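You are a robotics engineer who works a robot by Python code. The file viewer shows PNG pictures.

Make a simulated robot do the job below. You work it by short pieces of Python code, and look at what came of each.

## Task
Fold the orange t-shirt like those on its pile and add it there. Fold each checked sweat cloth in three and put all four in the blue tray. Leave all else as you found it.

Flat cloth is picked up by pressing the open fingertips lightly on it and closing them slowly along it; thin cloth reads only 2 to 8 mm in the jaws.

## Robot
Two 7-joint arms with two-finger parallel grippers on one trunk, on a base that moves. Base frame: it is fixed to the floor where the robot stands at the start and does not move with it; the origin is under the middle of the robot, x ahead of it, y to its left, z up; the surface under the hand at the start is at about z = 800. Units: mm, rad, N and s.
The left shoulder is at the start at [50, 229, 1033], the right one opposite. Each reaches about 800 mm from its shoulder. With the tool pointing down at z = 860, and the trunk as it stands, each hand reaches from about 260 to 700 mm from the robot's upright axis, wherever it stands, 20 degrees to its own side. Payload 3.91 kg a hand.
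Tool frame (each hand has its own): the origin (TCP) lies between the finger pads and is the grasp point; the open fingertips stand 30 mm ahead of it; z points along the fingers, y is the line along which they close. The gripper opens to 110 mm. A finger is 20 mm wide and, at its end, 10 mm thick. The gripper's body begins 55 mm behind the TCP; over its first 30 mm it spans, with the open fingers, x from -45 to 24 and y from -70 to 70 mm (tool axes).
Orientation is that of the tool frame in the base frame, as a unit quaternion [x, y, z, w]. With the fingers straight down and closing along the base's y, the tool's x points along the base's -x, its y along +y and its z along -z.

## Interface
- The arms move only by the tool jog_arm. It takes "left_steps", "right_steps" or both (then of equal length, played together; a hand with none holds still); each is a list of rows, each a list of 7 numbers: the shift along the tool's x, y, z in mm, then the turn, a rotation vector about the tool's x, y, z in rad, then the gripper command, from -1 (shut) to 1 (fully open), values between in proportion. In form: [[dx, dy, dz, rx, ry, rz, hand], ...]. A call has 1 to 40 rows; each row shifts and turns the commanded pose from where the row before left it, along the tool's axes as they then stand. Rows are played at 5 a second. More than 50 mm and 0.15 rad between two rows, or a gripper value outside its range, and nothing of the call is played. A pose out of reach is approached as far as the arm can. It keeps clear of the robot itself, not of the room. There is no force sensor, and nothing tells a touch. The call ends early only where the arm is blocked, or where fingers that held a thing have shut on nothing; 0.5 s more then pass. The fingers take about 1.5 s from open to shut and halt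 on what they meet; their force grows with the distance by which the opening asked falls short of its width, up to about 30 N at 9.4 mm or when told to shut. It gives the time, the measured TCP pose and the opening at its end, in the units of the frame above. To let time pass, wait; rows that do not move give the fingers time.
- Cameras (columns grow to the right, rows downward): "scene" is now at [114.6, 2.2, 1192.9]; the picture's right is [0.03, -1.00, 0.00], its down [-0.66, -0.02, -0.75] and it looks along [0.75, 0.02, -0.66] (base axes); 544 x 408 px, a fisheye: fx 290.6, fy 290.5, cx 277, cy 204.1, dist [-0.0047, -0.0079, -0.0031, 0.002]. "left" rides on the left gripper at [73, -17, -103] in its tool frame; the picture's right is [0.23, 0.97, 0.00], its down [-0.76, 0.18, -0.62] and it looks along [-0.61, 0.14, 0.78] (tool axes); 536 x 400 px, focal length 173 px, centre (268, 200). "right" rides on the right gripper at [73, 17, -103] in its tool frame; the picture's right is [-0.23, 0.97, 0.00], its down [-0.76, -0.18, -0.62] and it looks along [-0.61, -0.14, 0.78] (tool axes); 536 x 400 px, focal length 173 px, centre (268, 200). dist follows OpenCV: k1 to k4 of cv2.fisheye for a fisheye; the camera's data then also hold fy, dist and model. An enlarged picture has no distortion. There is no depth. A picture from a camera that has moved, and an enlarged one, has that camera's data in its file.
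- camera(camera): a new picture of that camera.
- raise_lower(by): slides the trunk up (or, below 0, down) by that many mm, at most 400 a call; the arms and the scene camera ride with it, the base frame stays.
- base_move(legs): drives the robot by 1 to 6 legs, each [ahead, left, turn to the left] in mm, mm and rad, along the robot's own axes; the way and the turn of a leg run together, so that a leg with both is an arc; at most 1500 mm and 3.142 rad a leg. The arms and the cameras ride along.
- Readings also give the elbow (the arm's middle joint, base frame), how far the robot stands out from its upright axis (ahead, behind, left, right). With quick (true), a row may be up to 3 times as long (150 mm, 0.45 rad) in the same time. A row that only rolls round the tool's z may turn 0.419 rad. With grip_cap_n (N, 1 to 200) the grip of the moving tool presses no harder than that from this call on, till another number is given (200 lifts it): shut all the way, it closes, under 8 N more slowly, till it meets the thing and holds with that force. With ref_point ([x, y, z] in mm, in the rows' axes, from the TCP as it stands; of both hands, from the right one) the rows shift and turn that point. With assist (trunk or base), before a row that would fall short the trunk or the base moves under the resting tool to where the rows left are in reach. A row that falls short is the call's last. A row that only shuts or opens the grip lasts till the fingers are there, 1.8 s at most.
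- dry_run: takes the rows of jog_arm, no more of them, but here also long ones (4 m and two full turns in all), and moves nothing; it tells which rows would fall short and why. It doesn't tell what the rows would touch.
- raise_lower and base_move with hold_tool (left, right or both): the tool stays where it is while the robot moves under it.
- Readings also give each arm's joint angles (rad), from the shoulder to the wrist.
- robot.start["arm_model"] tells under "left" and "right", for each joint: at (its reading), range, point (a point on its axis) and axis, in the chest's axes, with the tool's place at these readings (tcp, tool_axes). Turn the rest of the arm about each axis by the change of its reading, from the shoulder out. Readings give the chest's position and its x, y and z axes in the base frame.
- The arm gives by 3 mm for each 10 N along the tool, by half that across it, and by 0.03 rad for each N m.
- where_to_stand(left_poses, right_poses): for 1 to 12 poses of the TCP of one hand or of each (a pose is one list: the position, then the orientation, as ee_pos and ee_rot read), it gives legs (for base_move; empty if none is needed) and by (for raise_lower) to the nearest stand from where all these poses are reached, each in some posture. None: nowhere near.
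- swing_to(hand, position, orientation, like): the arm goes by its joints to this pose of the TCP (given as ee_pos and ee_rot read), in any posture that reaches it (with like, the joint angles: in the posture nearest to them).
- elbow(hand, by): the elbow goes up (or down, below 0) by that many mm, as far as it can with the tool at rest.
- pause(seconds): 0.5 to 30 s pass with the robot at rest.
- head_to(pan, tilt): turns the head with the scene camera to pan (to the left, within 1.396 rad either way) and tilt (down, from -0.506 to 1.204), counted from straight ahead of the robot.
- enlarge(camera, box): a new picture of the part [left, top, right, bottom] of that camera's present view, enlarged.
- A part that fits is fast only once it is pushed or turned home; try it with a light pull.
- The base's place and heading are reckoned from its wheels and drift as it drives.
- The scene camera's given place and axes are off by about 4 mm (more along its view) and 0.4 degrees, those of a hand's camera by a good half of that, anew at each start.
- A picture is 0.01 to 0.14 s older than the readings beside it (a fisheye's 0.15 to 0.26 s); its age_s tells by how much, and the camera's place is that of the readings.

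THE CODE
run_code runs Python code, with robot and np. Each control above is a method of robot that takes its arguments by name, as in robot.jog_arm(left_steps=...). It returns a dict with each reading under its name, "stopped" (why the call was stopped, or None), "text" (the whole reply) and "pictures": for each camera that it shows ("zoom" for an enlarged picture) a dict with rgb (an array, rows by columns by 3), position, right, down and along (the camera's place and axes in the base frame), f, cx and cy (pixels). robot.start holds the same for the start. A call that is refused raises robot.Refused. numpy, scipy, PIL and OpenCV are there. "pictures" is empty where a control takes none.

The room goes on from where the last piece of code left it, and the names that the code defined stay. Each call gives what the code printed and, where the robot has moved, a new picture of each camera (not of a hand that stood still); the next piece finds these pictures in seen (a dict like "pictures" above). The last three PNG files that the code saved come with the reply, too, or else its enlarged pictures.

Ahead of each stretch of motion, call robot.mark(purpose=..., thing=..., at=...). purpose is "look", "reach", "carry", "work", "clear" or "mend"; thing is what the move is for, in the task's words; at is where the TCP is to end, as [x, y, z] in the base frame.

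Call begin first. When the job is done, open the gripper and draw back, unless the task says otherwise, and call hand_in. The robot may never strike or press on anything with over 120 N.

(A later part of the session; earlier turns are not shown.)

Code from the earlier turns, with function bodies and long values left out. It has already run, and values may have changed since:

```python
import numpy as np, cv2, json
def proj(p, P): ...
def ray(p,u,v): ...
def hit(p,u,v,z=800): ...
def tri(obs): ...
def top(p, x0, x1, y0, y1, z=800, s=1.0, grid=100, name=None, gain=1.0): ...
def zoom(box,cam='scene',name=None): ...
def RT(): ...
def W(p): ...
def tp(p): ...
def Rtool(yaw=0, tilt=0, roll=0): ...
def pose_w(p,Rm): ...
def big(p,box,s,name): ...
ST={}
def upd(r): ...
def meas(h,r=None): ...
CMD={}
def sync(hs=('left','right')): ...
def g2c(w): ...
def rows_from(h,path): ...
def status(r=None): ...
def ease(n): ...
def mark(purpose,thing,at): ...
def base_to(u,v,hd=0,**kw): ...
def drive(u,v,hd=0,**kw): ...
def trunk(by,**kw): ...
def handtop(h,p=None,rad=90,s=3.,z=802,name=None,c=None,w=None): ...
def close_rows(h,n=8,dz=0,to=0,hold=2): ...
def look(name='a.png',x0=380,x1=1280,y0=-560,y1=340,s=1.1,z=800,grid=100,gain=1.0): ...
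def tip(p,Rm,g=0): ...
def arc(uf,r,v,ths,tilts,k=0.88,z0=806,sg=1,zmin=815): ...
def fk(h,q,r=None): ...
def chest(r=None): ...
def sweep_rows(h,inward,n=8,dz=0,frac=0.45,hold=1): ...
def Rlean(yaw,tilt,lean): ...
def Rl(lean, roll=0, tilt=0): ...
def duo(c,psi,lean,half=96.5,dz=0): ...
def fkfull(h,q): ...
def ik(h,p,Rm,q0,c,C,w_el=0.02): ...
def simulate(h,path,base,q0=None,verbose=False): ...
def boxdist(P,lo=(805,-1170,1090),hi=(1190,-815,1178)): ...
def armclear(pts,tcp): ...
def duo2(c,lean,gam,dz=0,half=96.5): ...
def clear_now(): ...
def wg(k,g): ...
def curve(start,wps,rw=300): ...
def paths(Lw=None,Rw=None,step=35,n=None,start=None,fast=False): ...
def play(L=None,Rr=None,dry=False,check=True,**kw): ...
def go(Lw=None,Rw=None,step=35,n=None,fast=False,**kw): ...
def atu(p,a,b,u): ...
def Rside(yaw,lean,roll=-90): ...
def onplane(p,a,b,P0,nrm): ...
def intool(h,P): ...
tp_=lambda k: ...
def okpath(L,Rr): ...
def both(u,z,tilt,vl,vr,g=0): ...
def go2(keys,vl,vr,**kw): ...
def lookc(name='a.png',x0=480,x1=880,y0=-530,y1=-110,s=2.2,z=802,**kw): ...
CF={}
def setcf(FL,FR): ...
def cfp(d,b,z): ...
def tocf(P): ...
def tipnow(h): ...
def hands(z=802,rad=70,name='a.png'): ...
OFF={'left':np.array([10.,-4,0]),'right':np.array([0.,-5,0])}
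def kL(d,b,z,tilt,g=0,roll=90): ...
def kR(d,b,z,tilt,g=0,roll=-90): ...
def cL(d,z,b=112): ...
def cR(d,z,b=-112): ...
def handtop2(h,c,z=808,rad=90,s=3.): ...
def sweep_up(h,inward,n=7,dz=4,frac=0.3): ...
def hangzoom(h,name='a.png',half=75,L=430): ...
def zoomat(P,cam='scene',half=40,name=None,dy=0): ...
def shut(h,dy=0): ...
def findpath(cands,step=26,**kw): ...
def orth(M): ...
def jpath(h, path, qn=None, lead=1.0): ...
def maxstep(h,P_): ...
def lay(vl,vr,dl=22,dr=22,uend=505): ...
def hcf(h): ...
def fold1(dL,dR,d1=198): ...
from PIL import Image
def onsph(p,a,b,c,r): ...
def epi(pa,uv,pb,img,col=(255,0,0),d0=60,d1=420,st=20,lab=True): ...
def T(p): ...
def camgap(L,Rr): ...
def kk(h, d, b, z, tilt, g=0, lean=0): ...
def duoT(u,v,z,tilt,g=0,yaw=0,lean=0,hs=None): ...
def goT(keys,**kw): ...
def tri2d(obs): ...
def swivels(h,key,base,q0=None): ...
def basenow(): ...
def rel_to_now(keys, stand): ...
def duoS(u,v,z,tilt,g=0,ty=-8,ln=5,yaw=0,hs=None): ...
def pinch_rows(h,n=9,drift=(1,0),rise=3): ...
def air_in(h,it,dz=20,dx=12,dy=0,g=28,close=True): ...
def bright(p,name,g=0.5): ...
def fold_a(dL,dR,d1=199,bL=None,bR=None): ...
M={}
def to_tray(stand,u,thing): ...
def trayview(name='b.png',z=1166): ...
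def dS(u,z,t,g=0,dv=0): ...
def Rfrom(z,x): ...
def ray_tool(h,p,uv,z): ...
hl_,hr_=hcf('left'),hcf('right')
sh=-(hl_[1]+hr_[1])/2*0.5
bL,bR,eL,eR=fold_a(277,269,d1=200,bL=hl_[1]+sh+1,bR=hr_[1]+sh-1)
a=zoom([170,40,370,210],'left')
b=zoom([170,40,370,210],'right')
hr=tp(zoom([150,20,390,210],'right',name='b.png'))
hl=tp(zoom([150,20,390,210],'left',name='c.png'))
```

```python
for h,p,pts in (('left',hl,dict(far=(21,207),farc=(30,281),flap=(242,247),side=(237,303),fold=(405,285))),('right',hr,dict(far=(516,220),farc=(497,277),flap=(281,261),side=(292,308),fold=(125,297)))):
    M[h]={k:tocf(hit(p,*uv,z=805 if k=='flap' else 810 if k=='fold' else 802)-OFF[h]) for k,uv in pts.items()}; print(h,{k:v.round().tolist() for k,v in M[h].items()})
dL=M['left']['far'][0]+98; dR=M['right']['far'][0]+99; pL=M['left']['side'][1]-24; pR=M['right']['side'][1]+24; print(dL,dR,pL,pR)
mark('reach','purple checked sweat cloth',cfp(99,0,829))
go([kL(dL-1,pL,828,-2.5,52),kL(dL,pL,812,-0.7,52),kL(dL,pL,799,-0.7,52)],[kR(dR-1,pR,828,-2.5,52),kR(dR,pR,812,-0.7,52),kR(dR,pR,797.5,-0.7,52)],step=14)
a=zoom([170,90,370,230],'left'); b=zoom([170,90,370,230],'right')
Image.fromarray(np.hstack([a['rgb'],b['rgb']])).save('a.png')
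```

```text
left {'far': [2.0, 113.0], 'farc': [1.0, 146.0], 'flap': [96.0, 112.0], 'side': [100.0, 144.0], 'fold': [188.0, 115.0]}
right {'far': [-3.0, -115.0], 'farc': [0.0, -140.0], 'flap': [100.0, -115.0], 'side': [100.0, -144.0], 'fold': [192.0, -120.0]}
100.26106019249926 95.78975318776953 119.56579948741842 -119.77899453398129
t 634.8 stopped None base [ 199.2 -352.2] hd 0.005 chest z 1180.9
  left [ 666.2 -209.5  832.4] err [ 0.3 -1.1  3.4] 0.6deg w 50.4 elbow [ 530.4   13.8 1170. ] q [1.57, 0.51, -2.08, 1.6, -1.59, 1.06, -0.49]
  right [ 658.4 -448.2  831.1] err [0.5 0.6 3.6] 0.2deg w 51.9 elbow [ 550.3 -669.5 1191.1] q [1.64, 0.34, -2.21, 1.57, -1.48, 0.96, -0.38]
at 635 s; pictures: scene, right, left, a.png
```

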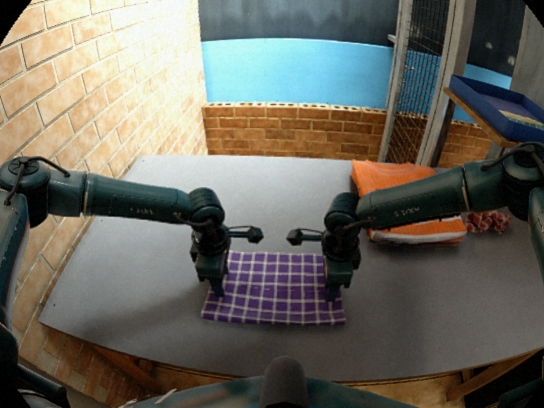

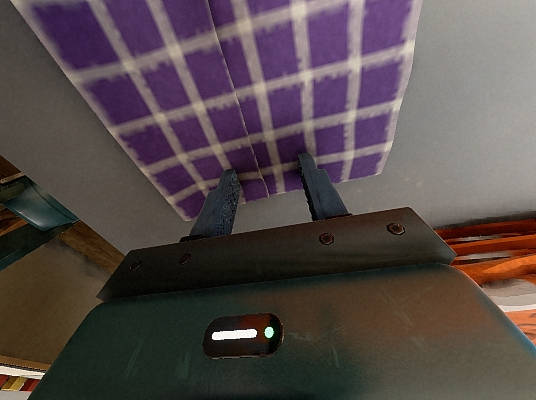

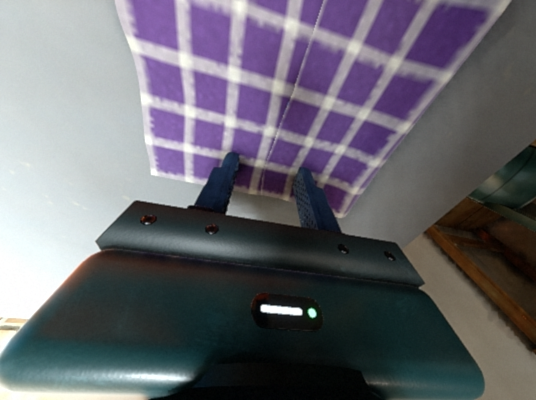

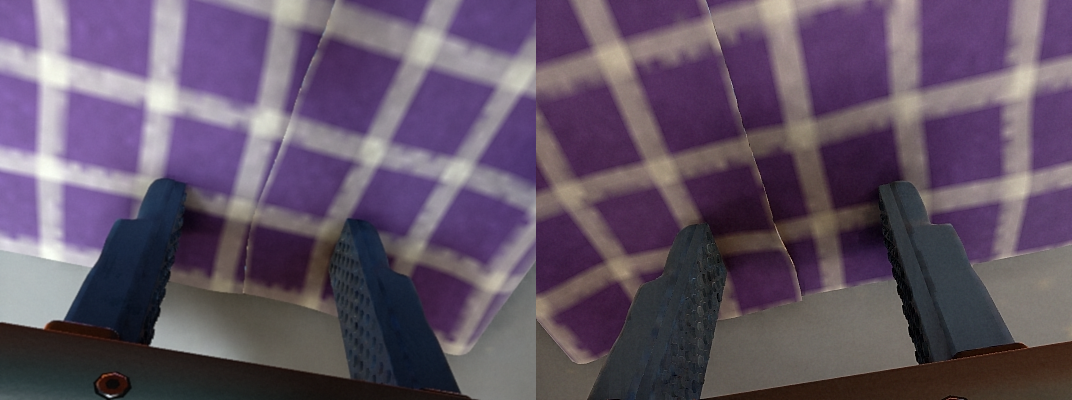

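```python
def pinch2(h,d,n=15,frac=0.46,rise=2.0):
    p,Rm,g=CMD[h]; d=np.array([d[0],d[1],0.]); out=[]
    for i in range(n):
        f=(i+1)/n
        out.append((p+d*frac*g*f+np.array([0,0,rise*max(0,(f-0.7)/0.3)]),Rm,g*(1-f)))
    return out+[out[-1]]
mark('work','purple checked sweat cloth',cfp(122,0,980))
play(pinch2('left',-CF['a']),pinch2('right',-CF['a']))
a0=zoom([170,60,370,210],'left'); b0=zoom([170,60,370,210],'right')
if min(ST['r']['left_width'],ST['r']['right_width'])>1:
    go([kL(dL+24,pL+1,835,0)],[kR(dR+24,pR-1,835,0)],n=3)
a=zoom([170,60,370,210],'left'); b=zoom([170,60,370,210],'right')
Image.fromarray(np.vstack([np.hstack([a0['rgb'],b0['rgb']]),np.hstack([a['rgb'],b['rgb']])])).save('a.png')
zs=tp(zoom([190,225,360,345],name='c.png'))
```

```text
t 638.1 stopped None base [ 199.2 -352.1] hd 0.005 chest z 1180.2
  left [ 642.8 -210.8  832.5] err [ 0.8 -2.7  1.5] 0.6deg w 2.5 elbow [ 526.9   21.9 1173. ] q [1.58, 0.54, -2.1, 1.71, -1.64, 1.05, -0.41]
  right [ 635.5 -447.1  831.3] err [1.5 1.5 1.8] 0.3deg w 2.5 elbow [ 548.  -675.9 1195.9] q [1.66, 0.36, -2.22, 1.68, -1.52, 0.95, -0.3]
t 639.4 stopped None base [ 199.2 -352.2] hd 0.005 chest z 1181.0
  left [ 640.9 -208.6  864.2] err [-0.6 -1.5 -0.8] 0.2deg w 2.5 elbow [ 522.1   29.9 1194. ] q [1.66, 0.57, -2.1, 1.77, -1.59, 1.09, -0.4]
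  right [ 633.8 -448.8  864.3] err [ 0.3  0.7 -0.7] 0.3deg w 2.5 elbow [ 543.2 -685.  1216.9] q [1.74, 0.39, -2.2, 1.75, -1.51, 0.99, -0.28]
at 639 s; pictures: scene, right, left, a.png, c.png
```

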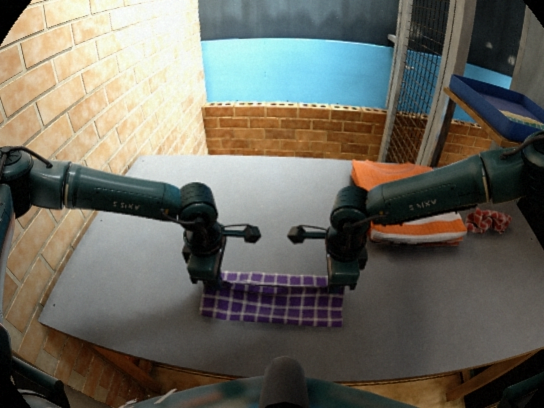

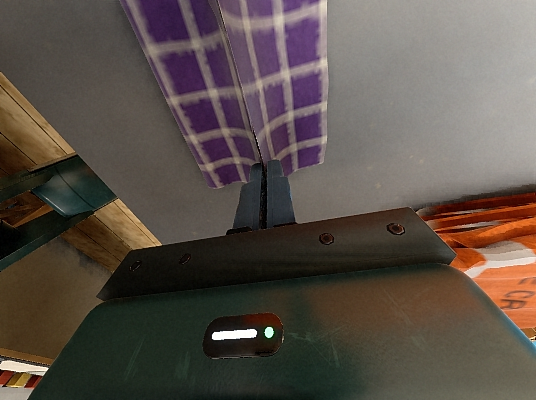

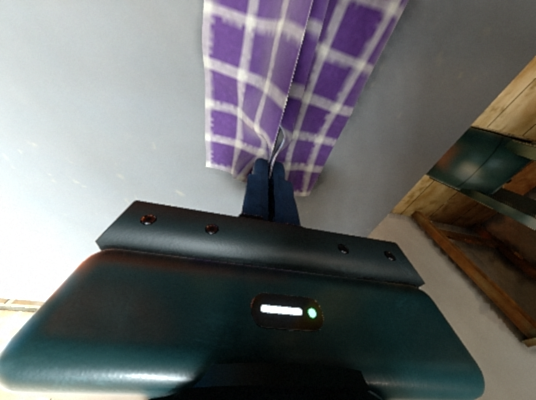

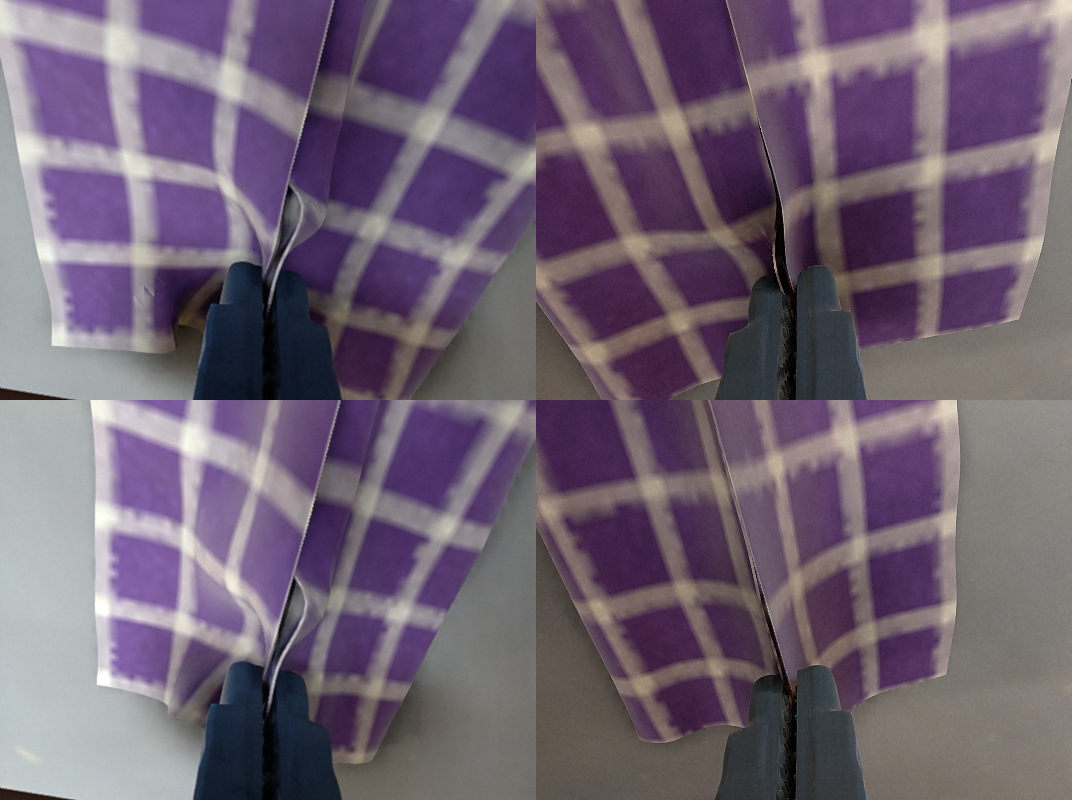

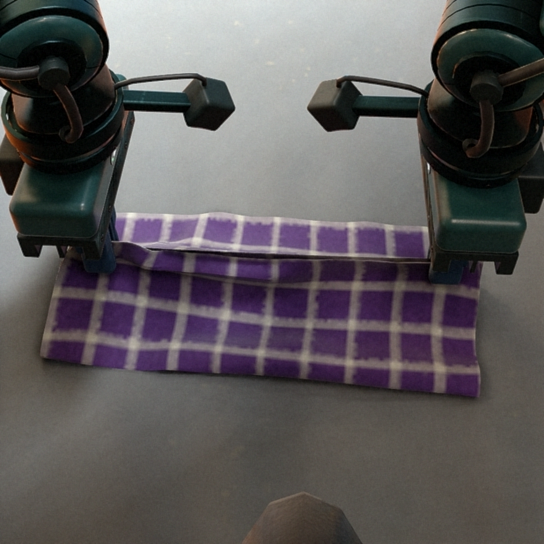

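```python
go([kL(dL+22,pL+2,880,0),kL(dL+15,pL+3,960,0)],[kR(dR+22,pR-2,880,0),kR(dR+17,pR-3,960,0)],step=18)
a=zoom([150,20,390,200],'left'); b=zoom([150,20,390,200],'right')
Image.fromarray(np.hstack([a['rgb'],b['rgb']])).save('a.png')
zs=tp(zoom([185,180,365,320],name='c.png'))
```

```text
t 641.3 stopped None base [ 199.2 -352.1] hd 0.005 chest z 1181.0
  left [ 649.8 -207.5  989.6] err [-0.7 -2.3 -0.4] 0.4deg w 2.5 elbow [ 503.    46.1 1254. ] q [1.88, 0.63, -1.97, 1.82, -1.37, 1.3, -0.47]
  right [ 640.6 -449.9  990.1] err [0.2 1.7 0.1] 0.4deg w 2.5 elbow [ 518.4 -707.9 1277.9] q [1.95, 0.48, -2.05, 1.81, -1.3, 1.22, -0.36]
at 642 s; pictures: scene, right, left, a.png, c.png
```

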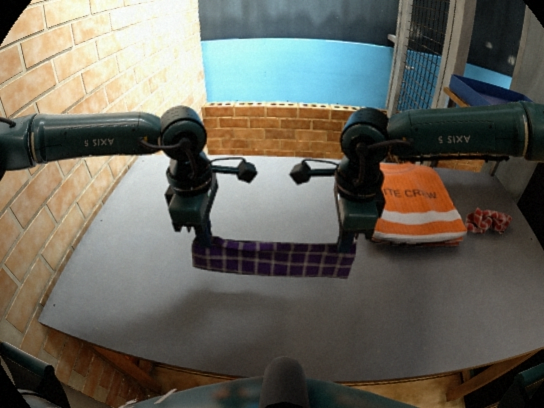

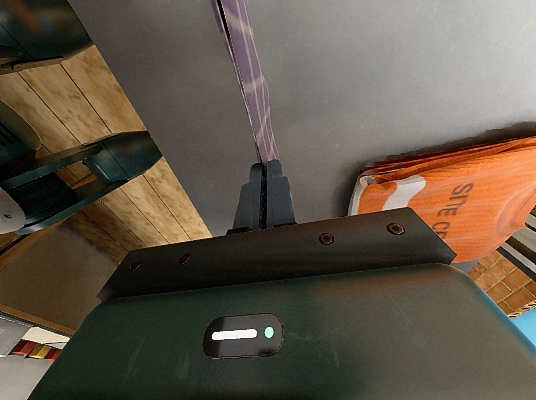

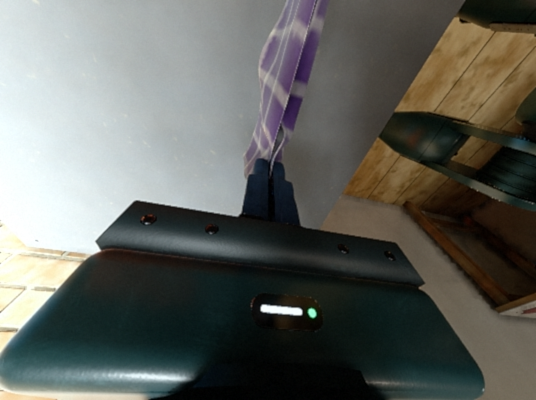

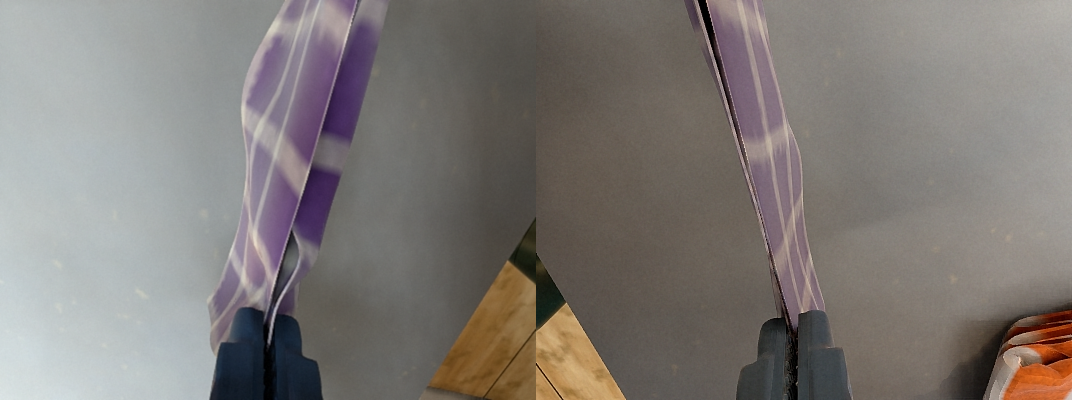

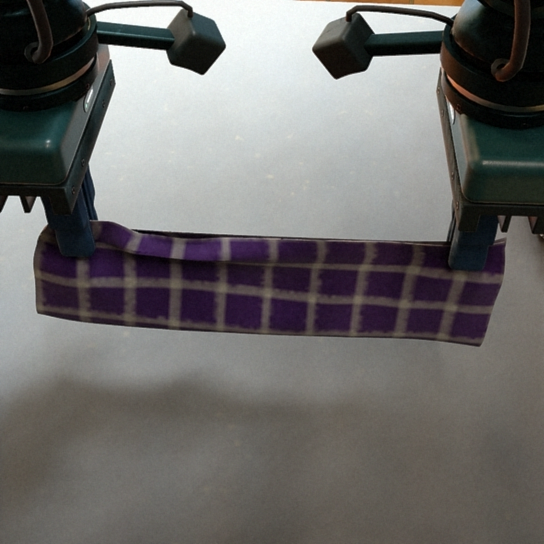

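```python
HS=np.linalg.norm(tp_(CMD['left'])-tp_(CMD['right']))/2; print(HS)
to_tray((238,-792,-8.1),985,'purple checked sweat cloth')
zs=tp(zoom([195,100,395,280],name='a.png'))
pl_=tp(robot.camera(camera='left')['pictures']['left']); pr_=tp(robot.camera(camera='right')['pictures']['right'])
trayview()
```

```text
123.28176774182954
[246, 246, 246, 245, 245, 245, 245, 245, 245, 245, 245, 245, 246, 246, 246, 246]
t 647.1 stopped None base [ 199.3 -352.2] hd 0.005 chest z 1281.9
  left [ 930.7 -347.  1302.8] err [0. 0. 0.] 0.0deg w 2.5 elbow [ 542.5 -175.6 1381.3] q [1.92, -0.11, -1.84, 0.56, -1.64, 1.03, -0.81]
  right [ 967.6 -586.5 1302.8] err [0. 0. 0.] 0.0deg w 2.5 elbow [ 538.7 -649.8 1380.9] q [1.93, 0.28, -1.93, 0.62, -1.49, 0.93, -1.2]
t 653.0 stopped None base [ 244.5 -789.8] hd -0.138 chest z 1281.4
  left [ 961.2 -893.7 1303.5] err [0. 0. 0.] 0.0deg w 2.5 elbow [ 601.7 -667.2 1381.1] q [1.92, -0.1, -1.84, 0.56, -1.64, 1.03, -0.8]
  right [  963.3 -1135.9  1304.3] err [0. 0. 0.] 0.0deg w 2.5 elbow [  530.2 -1135.9  1382.1] q [1.93, 0.28, -1.93, 0.61, -1.49, 0.94, -1.2]
at 654 s; pictures: scene, right, left, a.png, b.png
```

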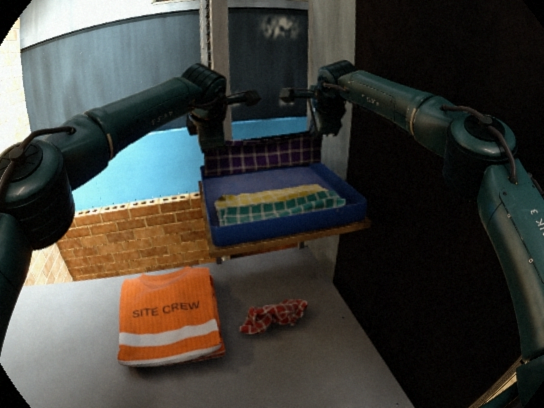

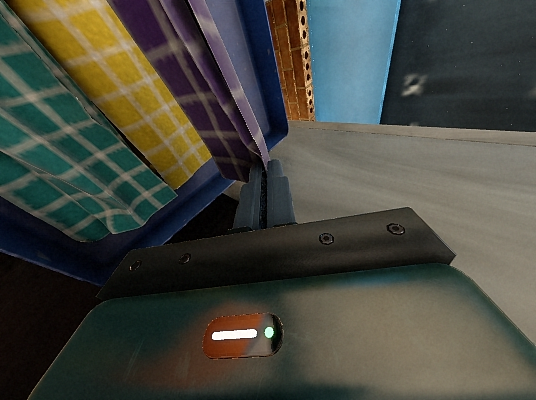

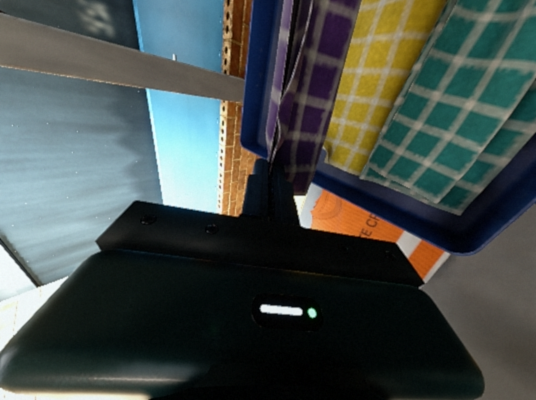

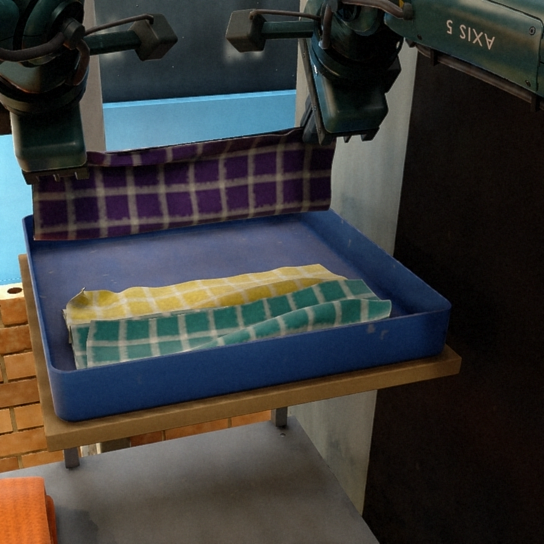

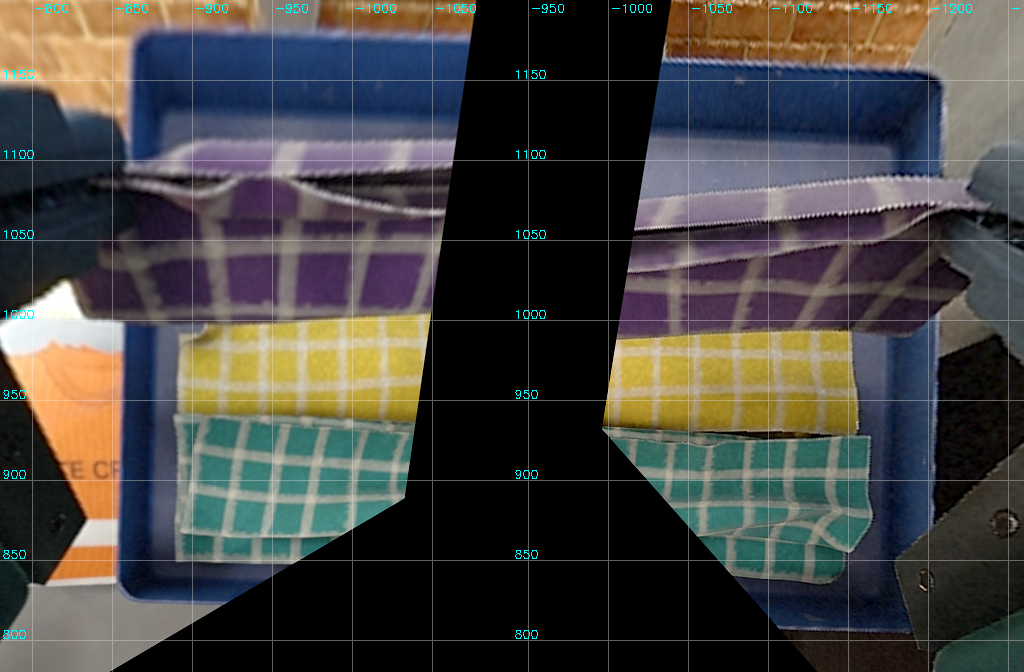

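```python
VC=-1028
K=[dS(1010,1255,52),dS(1028,1210,55),dS(1002,1187,46),dS(980,1166,38),dS(964,1152,32)]
K3=[dS(962,1155,31,g=26),dS(950,1180,30,g=28),dS(945,1235,32,g=30,dv=8)]
L,Rr=paths([k[0] for k in K+K3],[k[1] for k in K+K3],step=16); ok,t=okpath(L,Rr); print(ok,t)
c,C=chest(); o=simulate('right',Rr,(c[0],c[1],basenow()[1],c[2])); print(min(x[2][3][1] for x in o))
if ok:
    mark('carry','purple checked sweat cloth',[948,VC,1177])
    goT(K,step=16)
    zs=tp(zoom([195,130,375,260],name='a.png'))
    a=zoom([150,20,390,220],'left'); b=zoom([150,20,390,220],'right')
    Image.fromarray(np.hstack([a['rgb'],b['rgb']])).save('b.png')
```

```text
False left hand would fall short: row 13 (row 13: the arm is stretched; short by 5.0 mm and 0.052 rad; another posture of the arm reaches the last pose; with assist the robot looks for a place from which the rows are in reach)
-1144.9158160134916
at 654 s; pictures: scene
```

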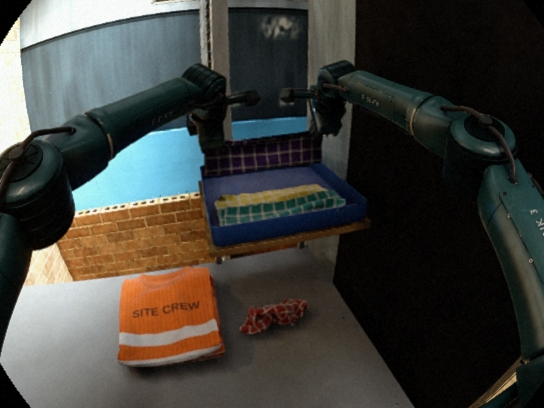

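```python
def dS(u,z,t,g=0,dv=0): return duoS(u,VC+dv,z,t,g=g,yaw=-2.5,ty=-7,ln=5)
K=[dS(1008,1255,53),dS(1026,1210,57),dS(1000,1187,48),dS(978,1167,41),dS(962,1154,35)]
K3=[dS(960,1157,34,g=26),dS(946,1180,33,g=28),dS(940,1235,34,g=30,dv=8)]
L,Rr=paths([k[0] for k in K+K3],[k[1] for k in K+K3],step=16); ok,t=okpath(L,Rr); print(ok,t)
o=simulate('right',Rr,(c[0],c[1],basenow()[1],c[2])); print(min(x[2][3][1] for x in o))
if ok:
    mark('carry','purple checked sweat cloth',[945,VC,1178])
    goT(K,step=16)
    zs=tp(zoom([195,130,375,260],name='a.png'))
    a=zoom([150,20,390,220],'left'); b=zoom([150,20,390,220],'right')
    Image.fromarray(np.hstack([a['rgb'],b['rgb']])).save('b.png')
```

```text
True every row is in reach
-1159.9807781962802
t 657.0 stopped None base [ 244.6 -789.9] hd -0.138 chest z 1281.4
  left [ 950.5 -900.7 1178.6] err [-0.4 -1.3  0.1] 0.5deg w 2.5 elbow [ 613.6 -674.7 1323. ] q [1.72, -0.12, -1.8, 0.49, -1.56, 1.03, -0.94]
  right [  939.6 -1143.7  1178.7] err [-0.5  2.   0.2] 0.4deg w 2.5 elbow [  537.  -1147.6  1340.9] q [1.79, 0.32, -1.98, 0.7, -1.51, 0.99, -1.09]
at 657 s; pictures: scene, right, left, a.png, b.png
```

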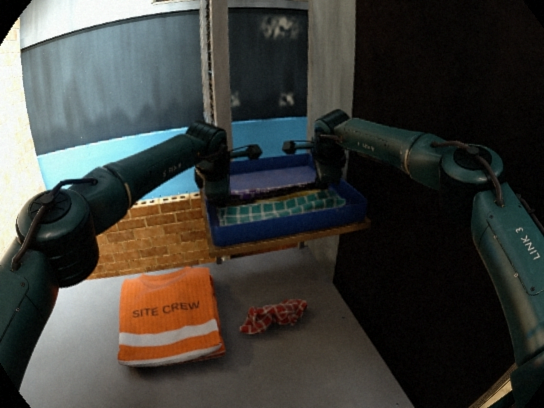

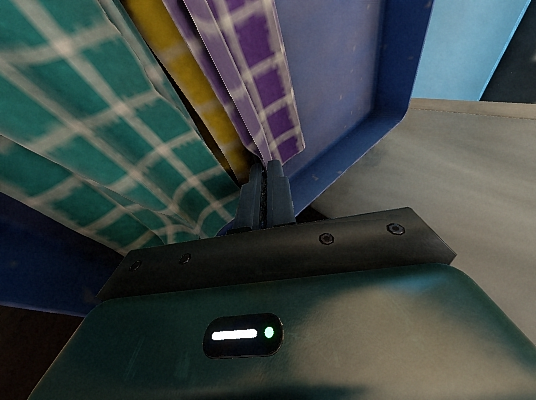

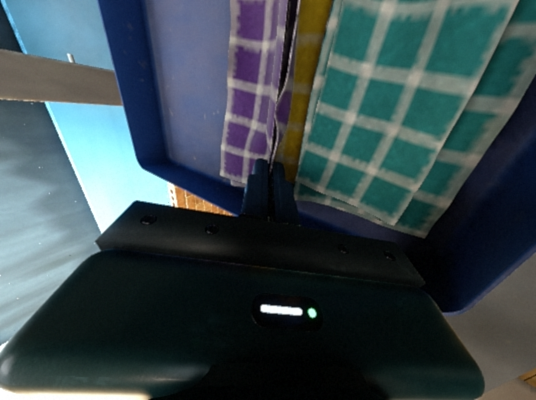

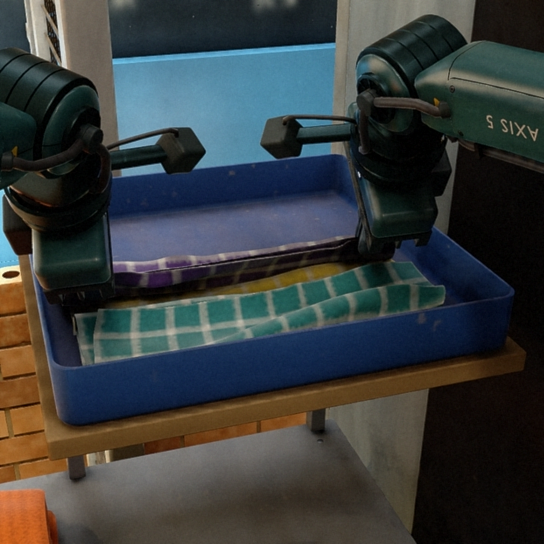

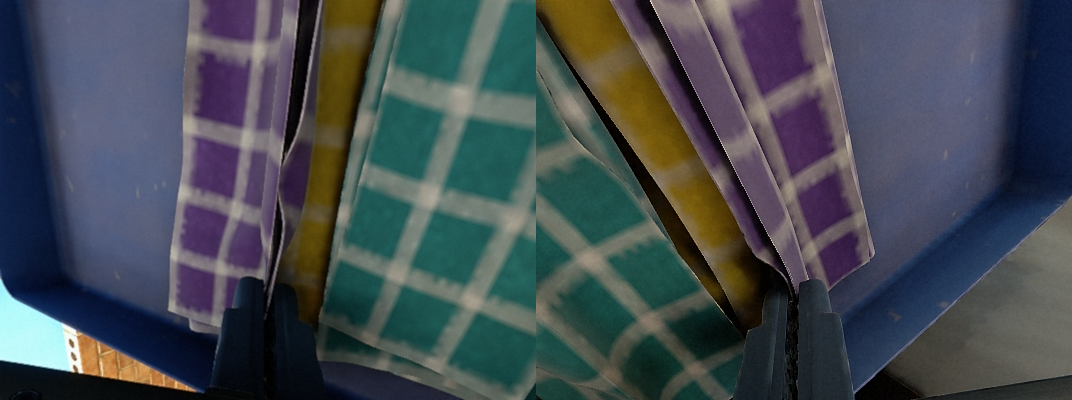

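```python
mark('clear','purple checked sweat cloth',[925,VC,1260])
goT([dS(956,1159,33,g=28)],n=4,quiet=True)
goT([dS(944,1181,32,g=30),dS(942,1235,33,g=30,dv=8)],step=16)
zs=tp(zoom([195,130,375,260],name='a.png'))
pl_=tp(robot.camera(camera='left')['pictures']['left']); pr_=tp(robot.camera(camera='right')['pictures']['right'])
trayview(z=1138)
zr=tp(zoom([225,280,325,355],name='c.png'))
```

```text
t 659.9 stopped None base [ 244.6 -789.9] hd -0.138 chest z 1281.4
  left [ 931.7 -890.9 1261. ] err [-0.   0.7  0.9] 0.1deg w 31.0 elbow [ 606.9 -666.9 1366.9] q [1.86, -0.1, -1.74, 0.52, -1.51, 1.2, -0.97]
  right [  921.3 -1137.9  1260.5] err [ 0.3 -0.   0.4] 0.3deg w 31.0 elbow [  527.2 -1143.7  1379.9] q [1.93, 0.31, -1.94, 0.69, -1.46, 1.18, -1.14]
at 660 s; pictures: scene, right, left, a.png, b.png, c.png
```

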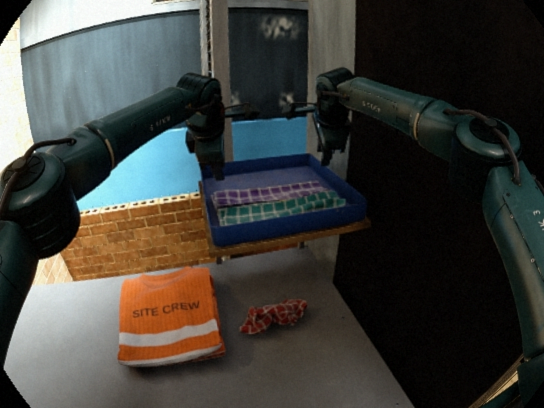

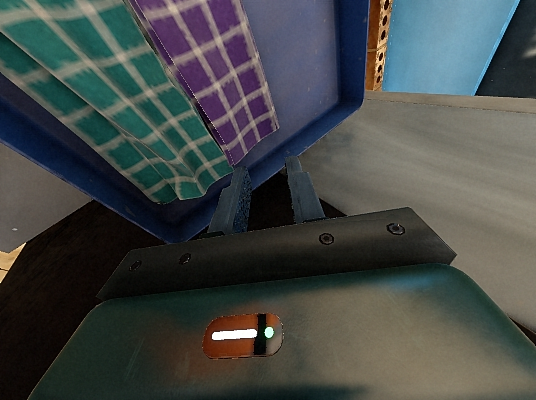

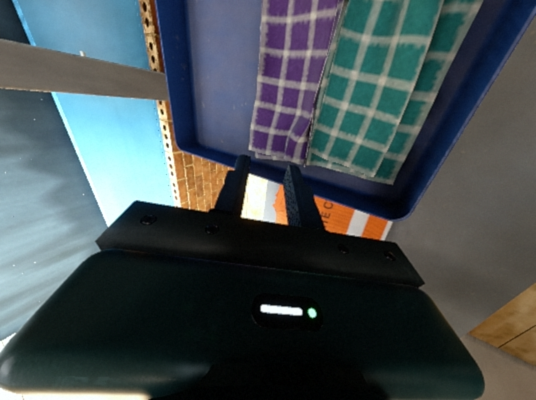

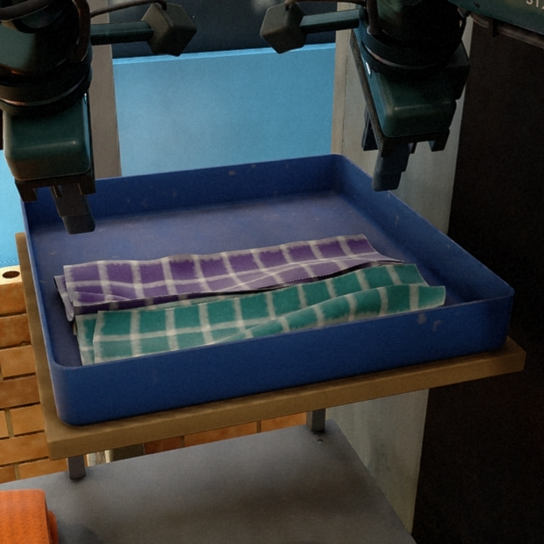

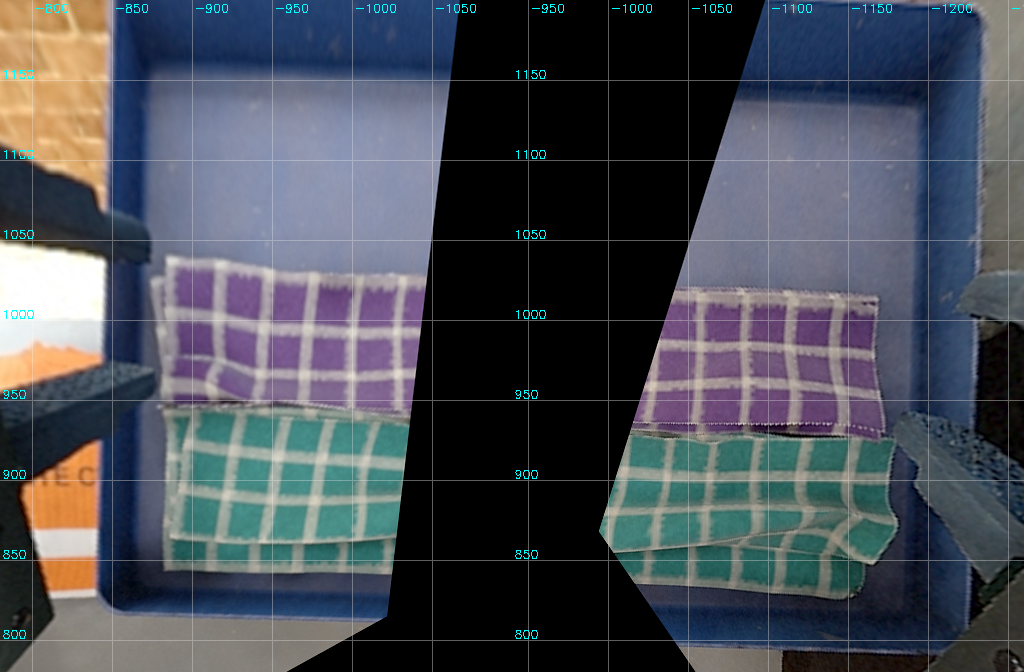

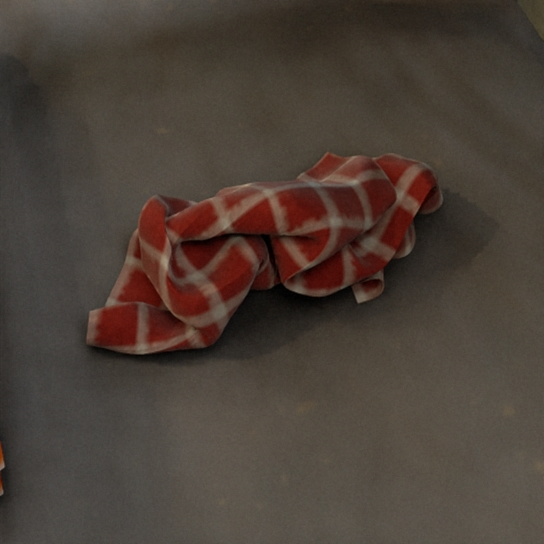

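```python
import inspect, linecache
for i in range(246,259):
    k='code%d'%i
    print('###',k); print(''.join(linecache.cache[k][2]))
Image.fromarray(zr['rgb']).save('a.png')
top(zr,760,1040,-1160,-800,z=805,s=2.5,grid=50,name='b.png')
print(zr['position'])
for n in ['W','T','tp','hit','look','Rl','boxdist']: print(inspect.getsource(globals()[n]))
```

```text
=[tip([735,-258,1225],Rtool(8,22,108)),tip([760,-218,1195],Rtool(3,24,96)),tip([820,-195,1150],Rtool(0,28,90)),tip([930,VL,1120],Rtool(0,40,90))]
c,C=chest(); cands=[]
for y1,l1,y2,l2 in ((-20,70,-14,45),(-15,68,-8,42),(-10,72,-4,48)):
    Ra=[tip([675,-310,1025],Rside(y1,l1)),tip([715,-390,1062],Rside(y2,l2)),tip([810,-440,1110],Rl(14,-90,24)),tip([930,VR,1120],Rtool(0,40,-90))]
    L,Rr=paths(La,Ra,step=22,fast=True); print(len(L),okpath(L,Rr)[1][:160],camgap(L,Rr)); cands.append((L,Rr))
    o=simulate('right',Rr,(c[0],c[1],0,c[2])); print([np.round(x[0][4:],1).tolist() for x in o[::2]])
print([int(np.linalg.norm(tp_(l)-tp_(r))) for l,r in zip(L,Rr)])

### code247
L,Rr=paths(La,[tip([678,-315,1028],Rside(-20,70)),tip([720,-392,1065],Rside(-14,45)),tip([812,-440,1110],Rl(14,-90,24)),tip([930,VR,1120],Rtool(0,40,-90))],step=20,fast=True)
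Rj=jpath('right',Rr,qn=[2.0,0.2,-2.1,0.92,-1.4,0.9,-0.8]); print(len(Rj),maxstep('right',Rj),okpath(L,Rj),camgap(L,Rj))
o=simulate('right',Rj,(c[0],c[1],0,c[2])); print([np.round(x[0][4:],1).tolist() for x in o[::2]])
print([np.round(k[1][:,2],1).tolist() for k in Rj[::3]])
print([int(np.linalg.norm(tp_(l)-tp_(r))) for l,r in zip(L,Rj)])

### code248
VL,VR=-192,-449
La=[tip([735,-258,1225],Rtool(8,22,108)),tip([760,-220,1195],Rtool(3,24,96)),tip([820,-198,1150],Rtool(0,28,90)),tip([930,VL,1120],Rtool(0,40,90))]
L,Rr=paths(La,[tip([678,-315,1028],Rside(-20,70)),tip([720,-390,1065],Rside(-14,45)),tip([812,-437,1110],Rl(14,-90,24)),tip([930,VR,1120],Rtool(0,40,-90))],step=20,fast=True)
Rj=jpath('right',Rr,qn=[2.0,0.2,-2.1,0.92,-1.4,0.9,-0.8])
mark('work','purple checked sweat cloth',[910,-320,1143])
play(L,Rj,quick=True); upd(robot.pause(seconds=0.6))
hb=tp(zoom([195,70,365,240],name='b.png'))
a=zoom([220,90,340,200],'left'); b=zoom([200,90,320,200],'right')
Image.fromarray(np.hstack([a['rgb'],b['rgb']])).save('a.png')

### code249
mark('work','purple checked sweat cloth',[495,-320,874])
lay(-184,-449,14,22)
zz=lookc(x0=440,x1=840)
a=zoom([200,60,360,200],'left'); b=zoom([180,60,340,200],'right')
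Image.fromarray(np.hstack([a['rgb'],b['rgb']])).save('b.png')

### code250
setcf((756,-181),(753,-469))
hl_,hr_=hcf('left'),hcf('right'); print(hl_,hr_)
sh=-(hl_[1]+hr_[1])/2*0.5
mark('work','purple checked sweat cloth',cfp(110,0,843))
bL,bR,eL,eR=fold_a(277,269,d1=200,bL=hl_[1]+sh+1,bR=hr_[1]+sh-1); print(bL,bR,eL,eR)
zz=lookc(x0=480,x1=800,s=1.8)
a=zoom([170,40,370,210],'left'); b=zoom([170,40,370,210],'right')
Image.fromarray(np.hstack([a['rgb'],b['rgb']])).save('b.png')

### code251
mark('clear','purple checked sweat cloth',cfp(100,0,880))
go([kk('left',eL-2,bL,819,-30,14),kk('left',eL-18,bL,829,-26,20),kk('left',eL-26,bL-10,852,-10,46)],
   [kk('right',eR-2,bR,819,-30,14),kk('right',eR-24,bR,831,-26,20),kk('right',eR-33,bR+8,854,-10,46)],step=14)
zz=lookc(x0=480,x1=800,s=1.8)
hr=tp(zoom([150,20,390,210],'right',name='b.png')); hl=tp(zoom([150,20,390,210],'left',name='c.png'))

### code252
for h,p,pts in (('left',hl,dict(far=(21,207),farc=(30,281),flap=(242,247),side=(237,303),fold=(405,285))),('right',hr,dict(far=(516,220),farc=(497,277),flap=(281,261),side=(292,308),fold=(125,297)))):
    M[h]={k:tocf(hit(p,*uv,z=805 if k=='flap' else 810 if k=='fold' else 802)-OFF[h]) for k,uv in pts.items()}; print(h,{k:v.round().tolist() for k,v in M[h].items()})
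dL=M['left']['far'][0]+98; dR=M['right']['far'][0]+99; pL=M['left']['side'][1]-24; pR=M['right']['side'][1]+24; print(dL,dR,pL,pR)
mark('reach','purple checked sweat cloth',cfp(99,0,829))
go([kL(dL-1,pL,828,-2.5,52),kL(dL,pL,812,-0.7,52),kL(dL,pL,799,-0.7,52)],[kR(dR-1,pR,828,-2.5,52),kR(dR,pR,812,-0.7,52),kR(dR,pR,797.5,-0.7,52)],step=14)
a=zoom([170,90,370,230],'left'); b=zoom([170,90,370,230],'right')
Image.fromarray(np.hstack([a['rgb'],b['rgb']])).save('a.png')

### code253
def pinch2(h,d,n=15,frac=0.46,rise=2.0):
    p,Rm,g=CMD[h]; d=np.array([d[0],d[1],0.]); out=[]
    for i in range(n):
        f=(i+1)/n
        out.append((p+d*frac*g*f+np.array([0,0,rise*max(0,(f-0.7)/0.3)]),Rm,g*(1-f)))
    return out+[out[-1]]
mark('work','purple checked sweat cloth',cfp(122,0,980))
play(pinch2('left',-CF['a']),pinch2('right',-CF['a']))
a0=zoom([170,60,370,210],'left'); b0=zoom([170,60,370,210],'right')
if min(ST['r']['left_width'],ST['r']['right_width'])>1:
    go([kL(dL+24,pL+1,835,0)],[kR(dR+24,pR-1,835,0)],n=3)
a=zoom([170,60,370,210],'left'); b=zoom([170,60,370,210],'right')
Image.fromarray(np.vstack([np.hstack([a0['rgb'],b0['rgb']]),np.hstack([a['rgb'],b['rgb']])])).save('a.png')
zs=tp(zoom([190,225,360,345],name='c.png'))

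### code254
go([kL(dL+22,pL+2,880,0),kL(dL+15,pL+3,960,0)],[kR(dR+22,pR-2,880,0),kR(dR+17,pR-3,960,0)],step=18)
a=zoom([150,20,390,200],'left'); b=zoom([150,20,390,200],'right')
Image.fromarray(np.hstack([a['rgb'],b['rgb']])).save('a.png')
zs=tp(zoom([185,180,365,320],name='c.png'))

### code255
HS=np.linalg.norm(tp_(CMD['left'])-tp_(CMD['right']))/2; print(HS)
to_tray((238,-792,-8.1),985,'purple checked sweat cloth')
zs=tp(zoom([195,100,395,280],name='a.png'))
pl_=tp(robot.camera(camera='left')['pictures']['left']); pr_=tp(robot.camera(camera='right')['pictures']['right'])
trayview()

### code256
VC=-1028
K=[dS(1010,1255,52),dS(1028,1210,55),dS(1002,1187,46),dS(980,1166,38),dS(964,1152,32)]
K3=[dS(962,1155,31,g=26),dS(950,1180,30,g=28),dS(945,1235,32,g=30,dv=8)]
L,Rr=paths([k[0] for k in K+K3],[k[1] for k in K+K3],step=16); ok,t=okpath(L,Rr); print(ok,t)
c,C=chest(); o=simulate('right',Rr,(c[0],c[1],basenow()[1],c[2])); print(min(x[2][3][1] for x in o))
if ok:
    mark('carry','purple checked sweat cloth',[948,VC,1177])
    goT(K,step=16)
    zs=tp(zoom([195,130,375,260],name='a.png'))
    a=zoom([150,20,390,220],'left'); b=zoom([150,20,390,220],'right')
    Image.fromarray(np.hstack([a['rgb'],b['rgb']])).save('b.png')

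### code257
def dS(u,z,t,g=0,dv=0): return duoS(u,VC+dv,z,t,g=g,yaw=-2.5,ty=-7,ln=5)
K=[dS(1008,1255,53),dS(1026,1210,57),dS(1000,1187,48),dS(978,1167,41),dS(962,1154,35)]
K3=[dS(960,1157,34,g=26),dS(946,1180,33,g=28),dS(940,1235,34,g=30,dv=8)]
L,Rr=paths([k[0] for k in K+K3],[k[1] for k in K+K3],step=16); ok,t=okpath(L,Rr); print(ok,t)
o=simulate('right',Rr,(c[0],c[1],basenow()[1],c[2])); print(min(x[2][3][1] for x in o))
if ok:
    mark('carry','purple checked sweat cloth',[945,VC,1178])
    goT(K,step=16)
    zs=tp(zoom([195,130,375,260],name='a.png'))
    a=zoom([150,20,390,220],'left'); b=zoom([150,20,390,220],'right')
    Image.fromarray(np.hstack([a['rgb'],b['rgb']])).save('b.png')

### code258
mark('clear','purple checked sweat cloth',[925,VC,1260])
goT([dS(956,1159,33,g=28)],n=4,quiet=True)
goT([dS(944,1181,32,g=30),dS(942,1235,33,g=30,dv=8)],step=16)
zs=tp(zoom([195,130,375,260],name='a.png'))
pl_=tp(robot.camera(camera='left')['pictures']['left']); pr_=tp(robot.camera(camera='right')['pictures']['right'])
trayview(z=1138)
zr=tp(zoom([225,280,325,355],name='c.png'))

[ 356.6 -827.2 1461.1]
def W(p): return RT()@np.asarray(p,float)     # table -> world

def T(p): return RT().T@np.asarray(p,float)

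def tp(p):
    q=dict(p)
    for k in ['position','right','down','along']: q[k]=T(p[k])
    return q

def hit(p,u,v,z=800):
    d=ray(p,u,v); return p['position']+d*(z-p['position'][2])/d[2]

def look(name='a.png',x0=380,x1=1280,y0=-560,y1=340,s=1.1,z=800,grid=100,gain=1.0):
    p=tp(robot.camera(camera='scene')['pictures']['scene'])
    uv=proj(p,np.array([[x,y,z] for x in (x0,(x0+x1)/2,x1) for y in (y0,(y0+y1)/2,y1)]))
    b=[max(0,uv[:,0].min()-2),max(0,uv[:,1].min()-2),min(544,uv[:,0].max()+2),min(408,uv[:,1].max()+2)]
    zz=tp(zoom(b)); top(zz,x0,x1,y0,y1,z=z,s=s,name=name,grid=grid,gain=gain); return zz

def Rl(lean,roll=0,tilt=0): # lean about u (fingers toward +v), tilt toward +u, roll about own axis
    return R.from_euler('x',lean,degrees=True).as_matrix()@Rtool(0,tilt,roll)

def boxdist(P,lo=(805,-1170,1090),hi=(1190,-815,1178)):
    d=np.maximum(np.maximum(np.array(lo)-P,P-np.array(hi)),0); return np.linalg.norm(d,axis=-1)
at 660 s; pictures: a.png, b.png
```

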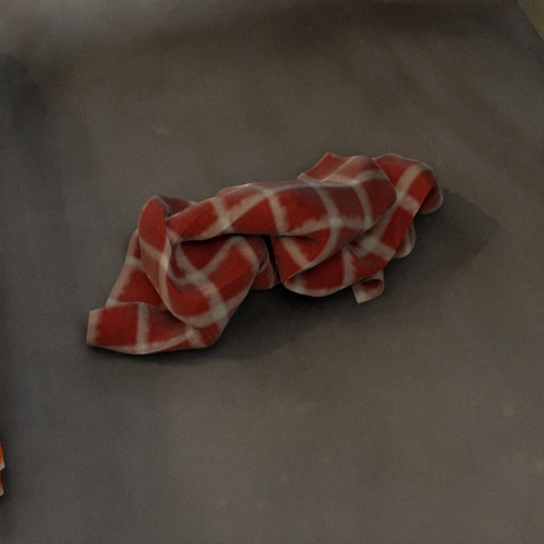

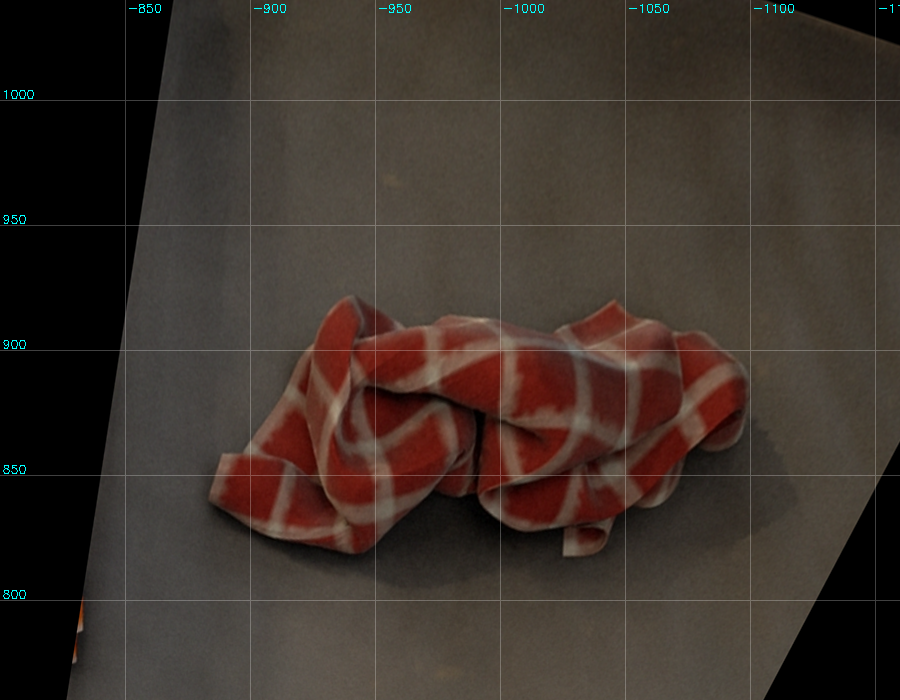

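```python
status()
s0=tp(robot.camera(camera='scene')['pictures']['scene']); Image.fromarray(s0['rgb']).save('c.png')
r1=tp(zoom([236,292,286,342])); bright(r1,'a.png',0.6)
r2=tp(zoom([268,286,318,336])); bright(r2,'b.png',0.6)
```

```text
t 659.9 stopped None base [ 244.6 -789.9] hd -0.138 chest z 1281.4
  left [ 931.7 -890.9 1261. ] err [-0.   0.7  0.9] 0.1deg w 31.0 elbow [ 606.9 -666.9 1366.9] q [1.86, -0.1, -1.74, 0.52, -1.51, 1.2, -0.97]
  right [  921.3 -1137.9  1260.5] err [ 0.3 -0.   0.4] 0.3deg w 31.0 elbow [  527.2 -1143.7  1379.9] q [1.93, 0.31, -1.94, 0.69, -1.46, 1.18, -1.14]
at 660 s; pictures: c.png, a.png, b.png
```

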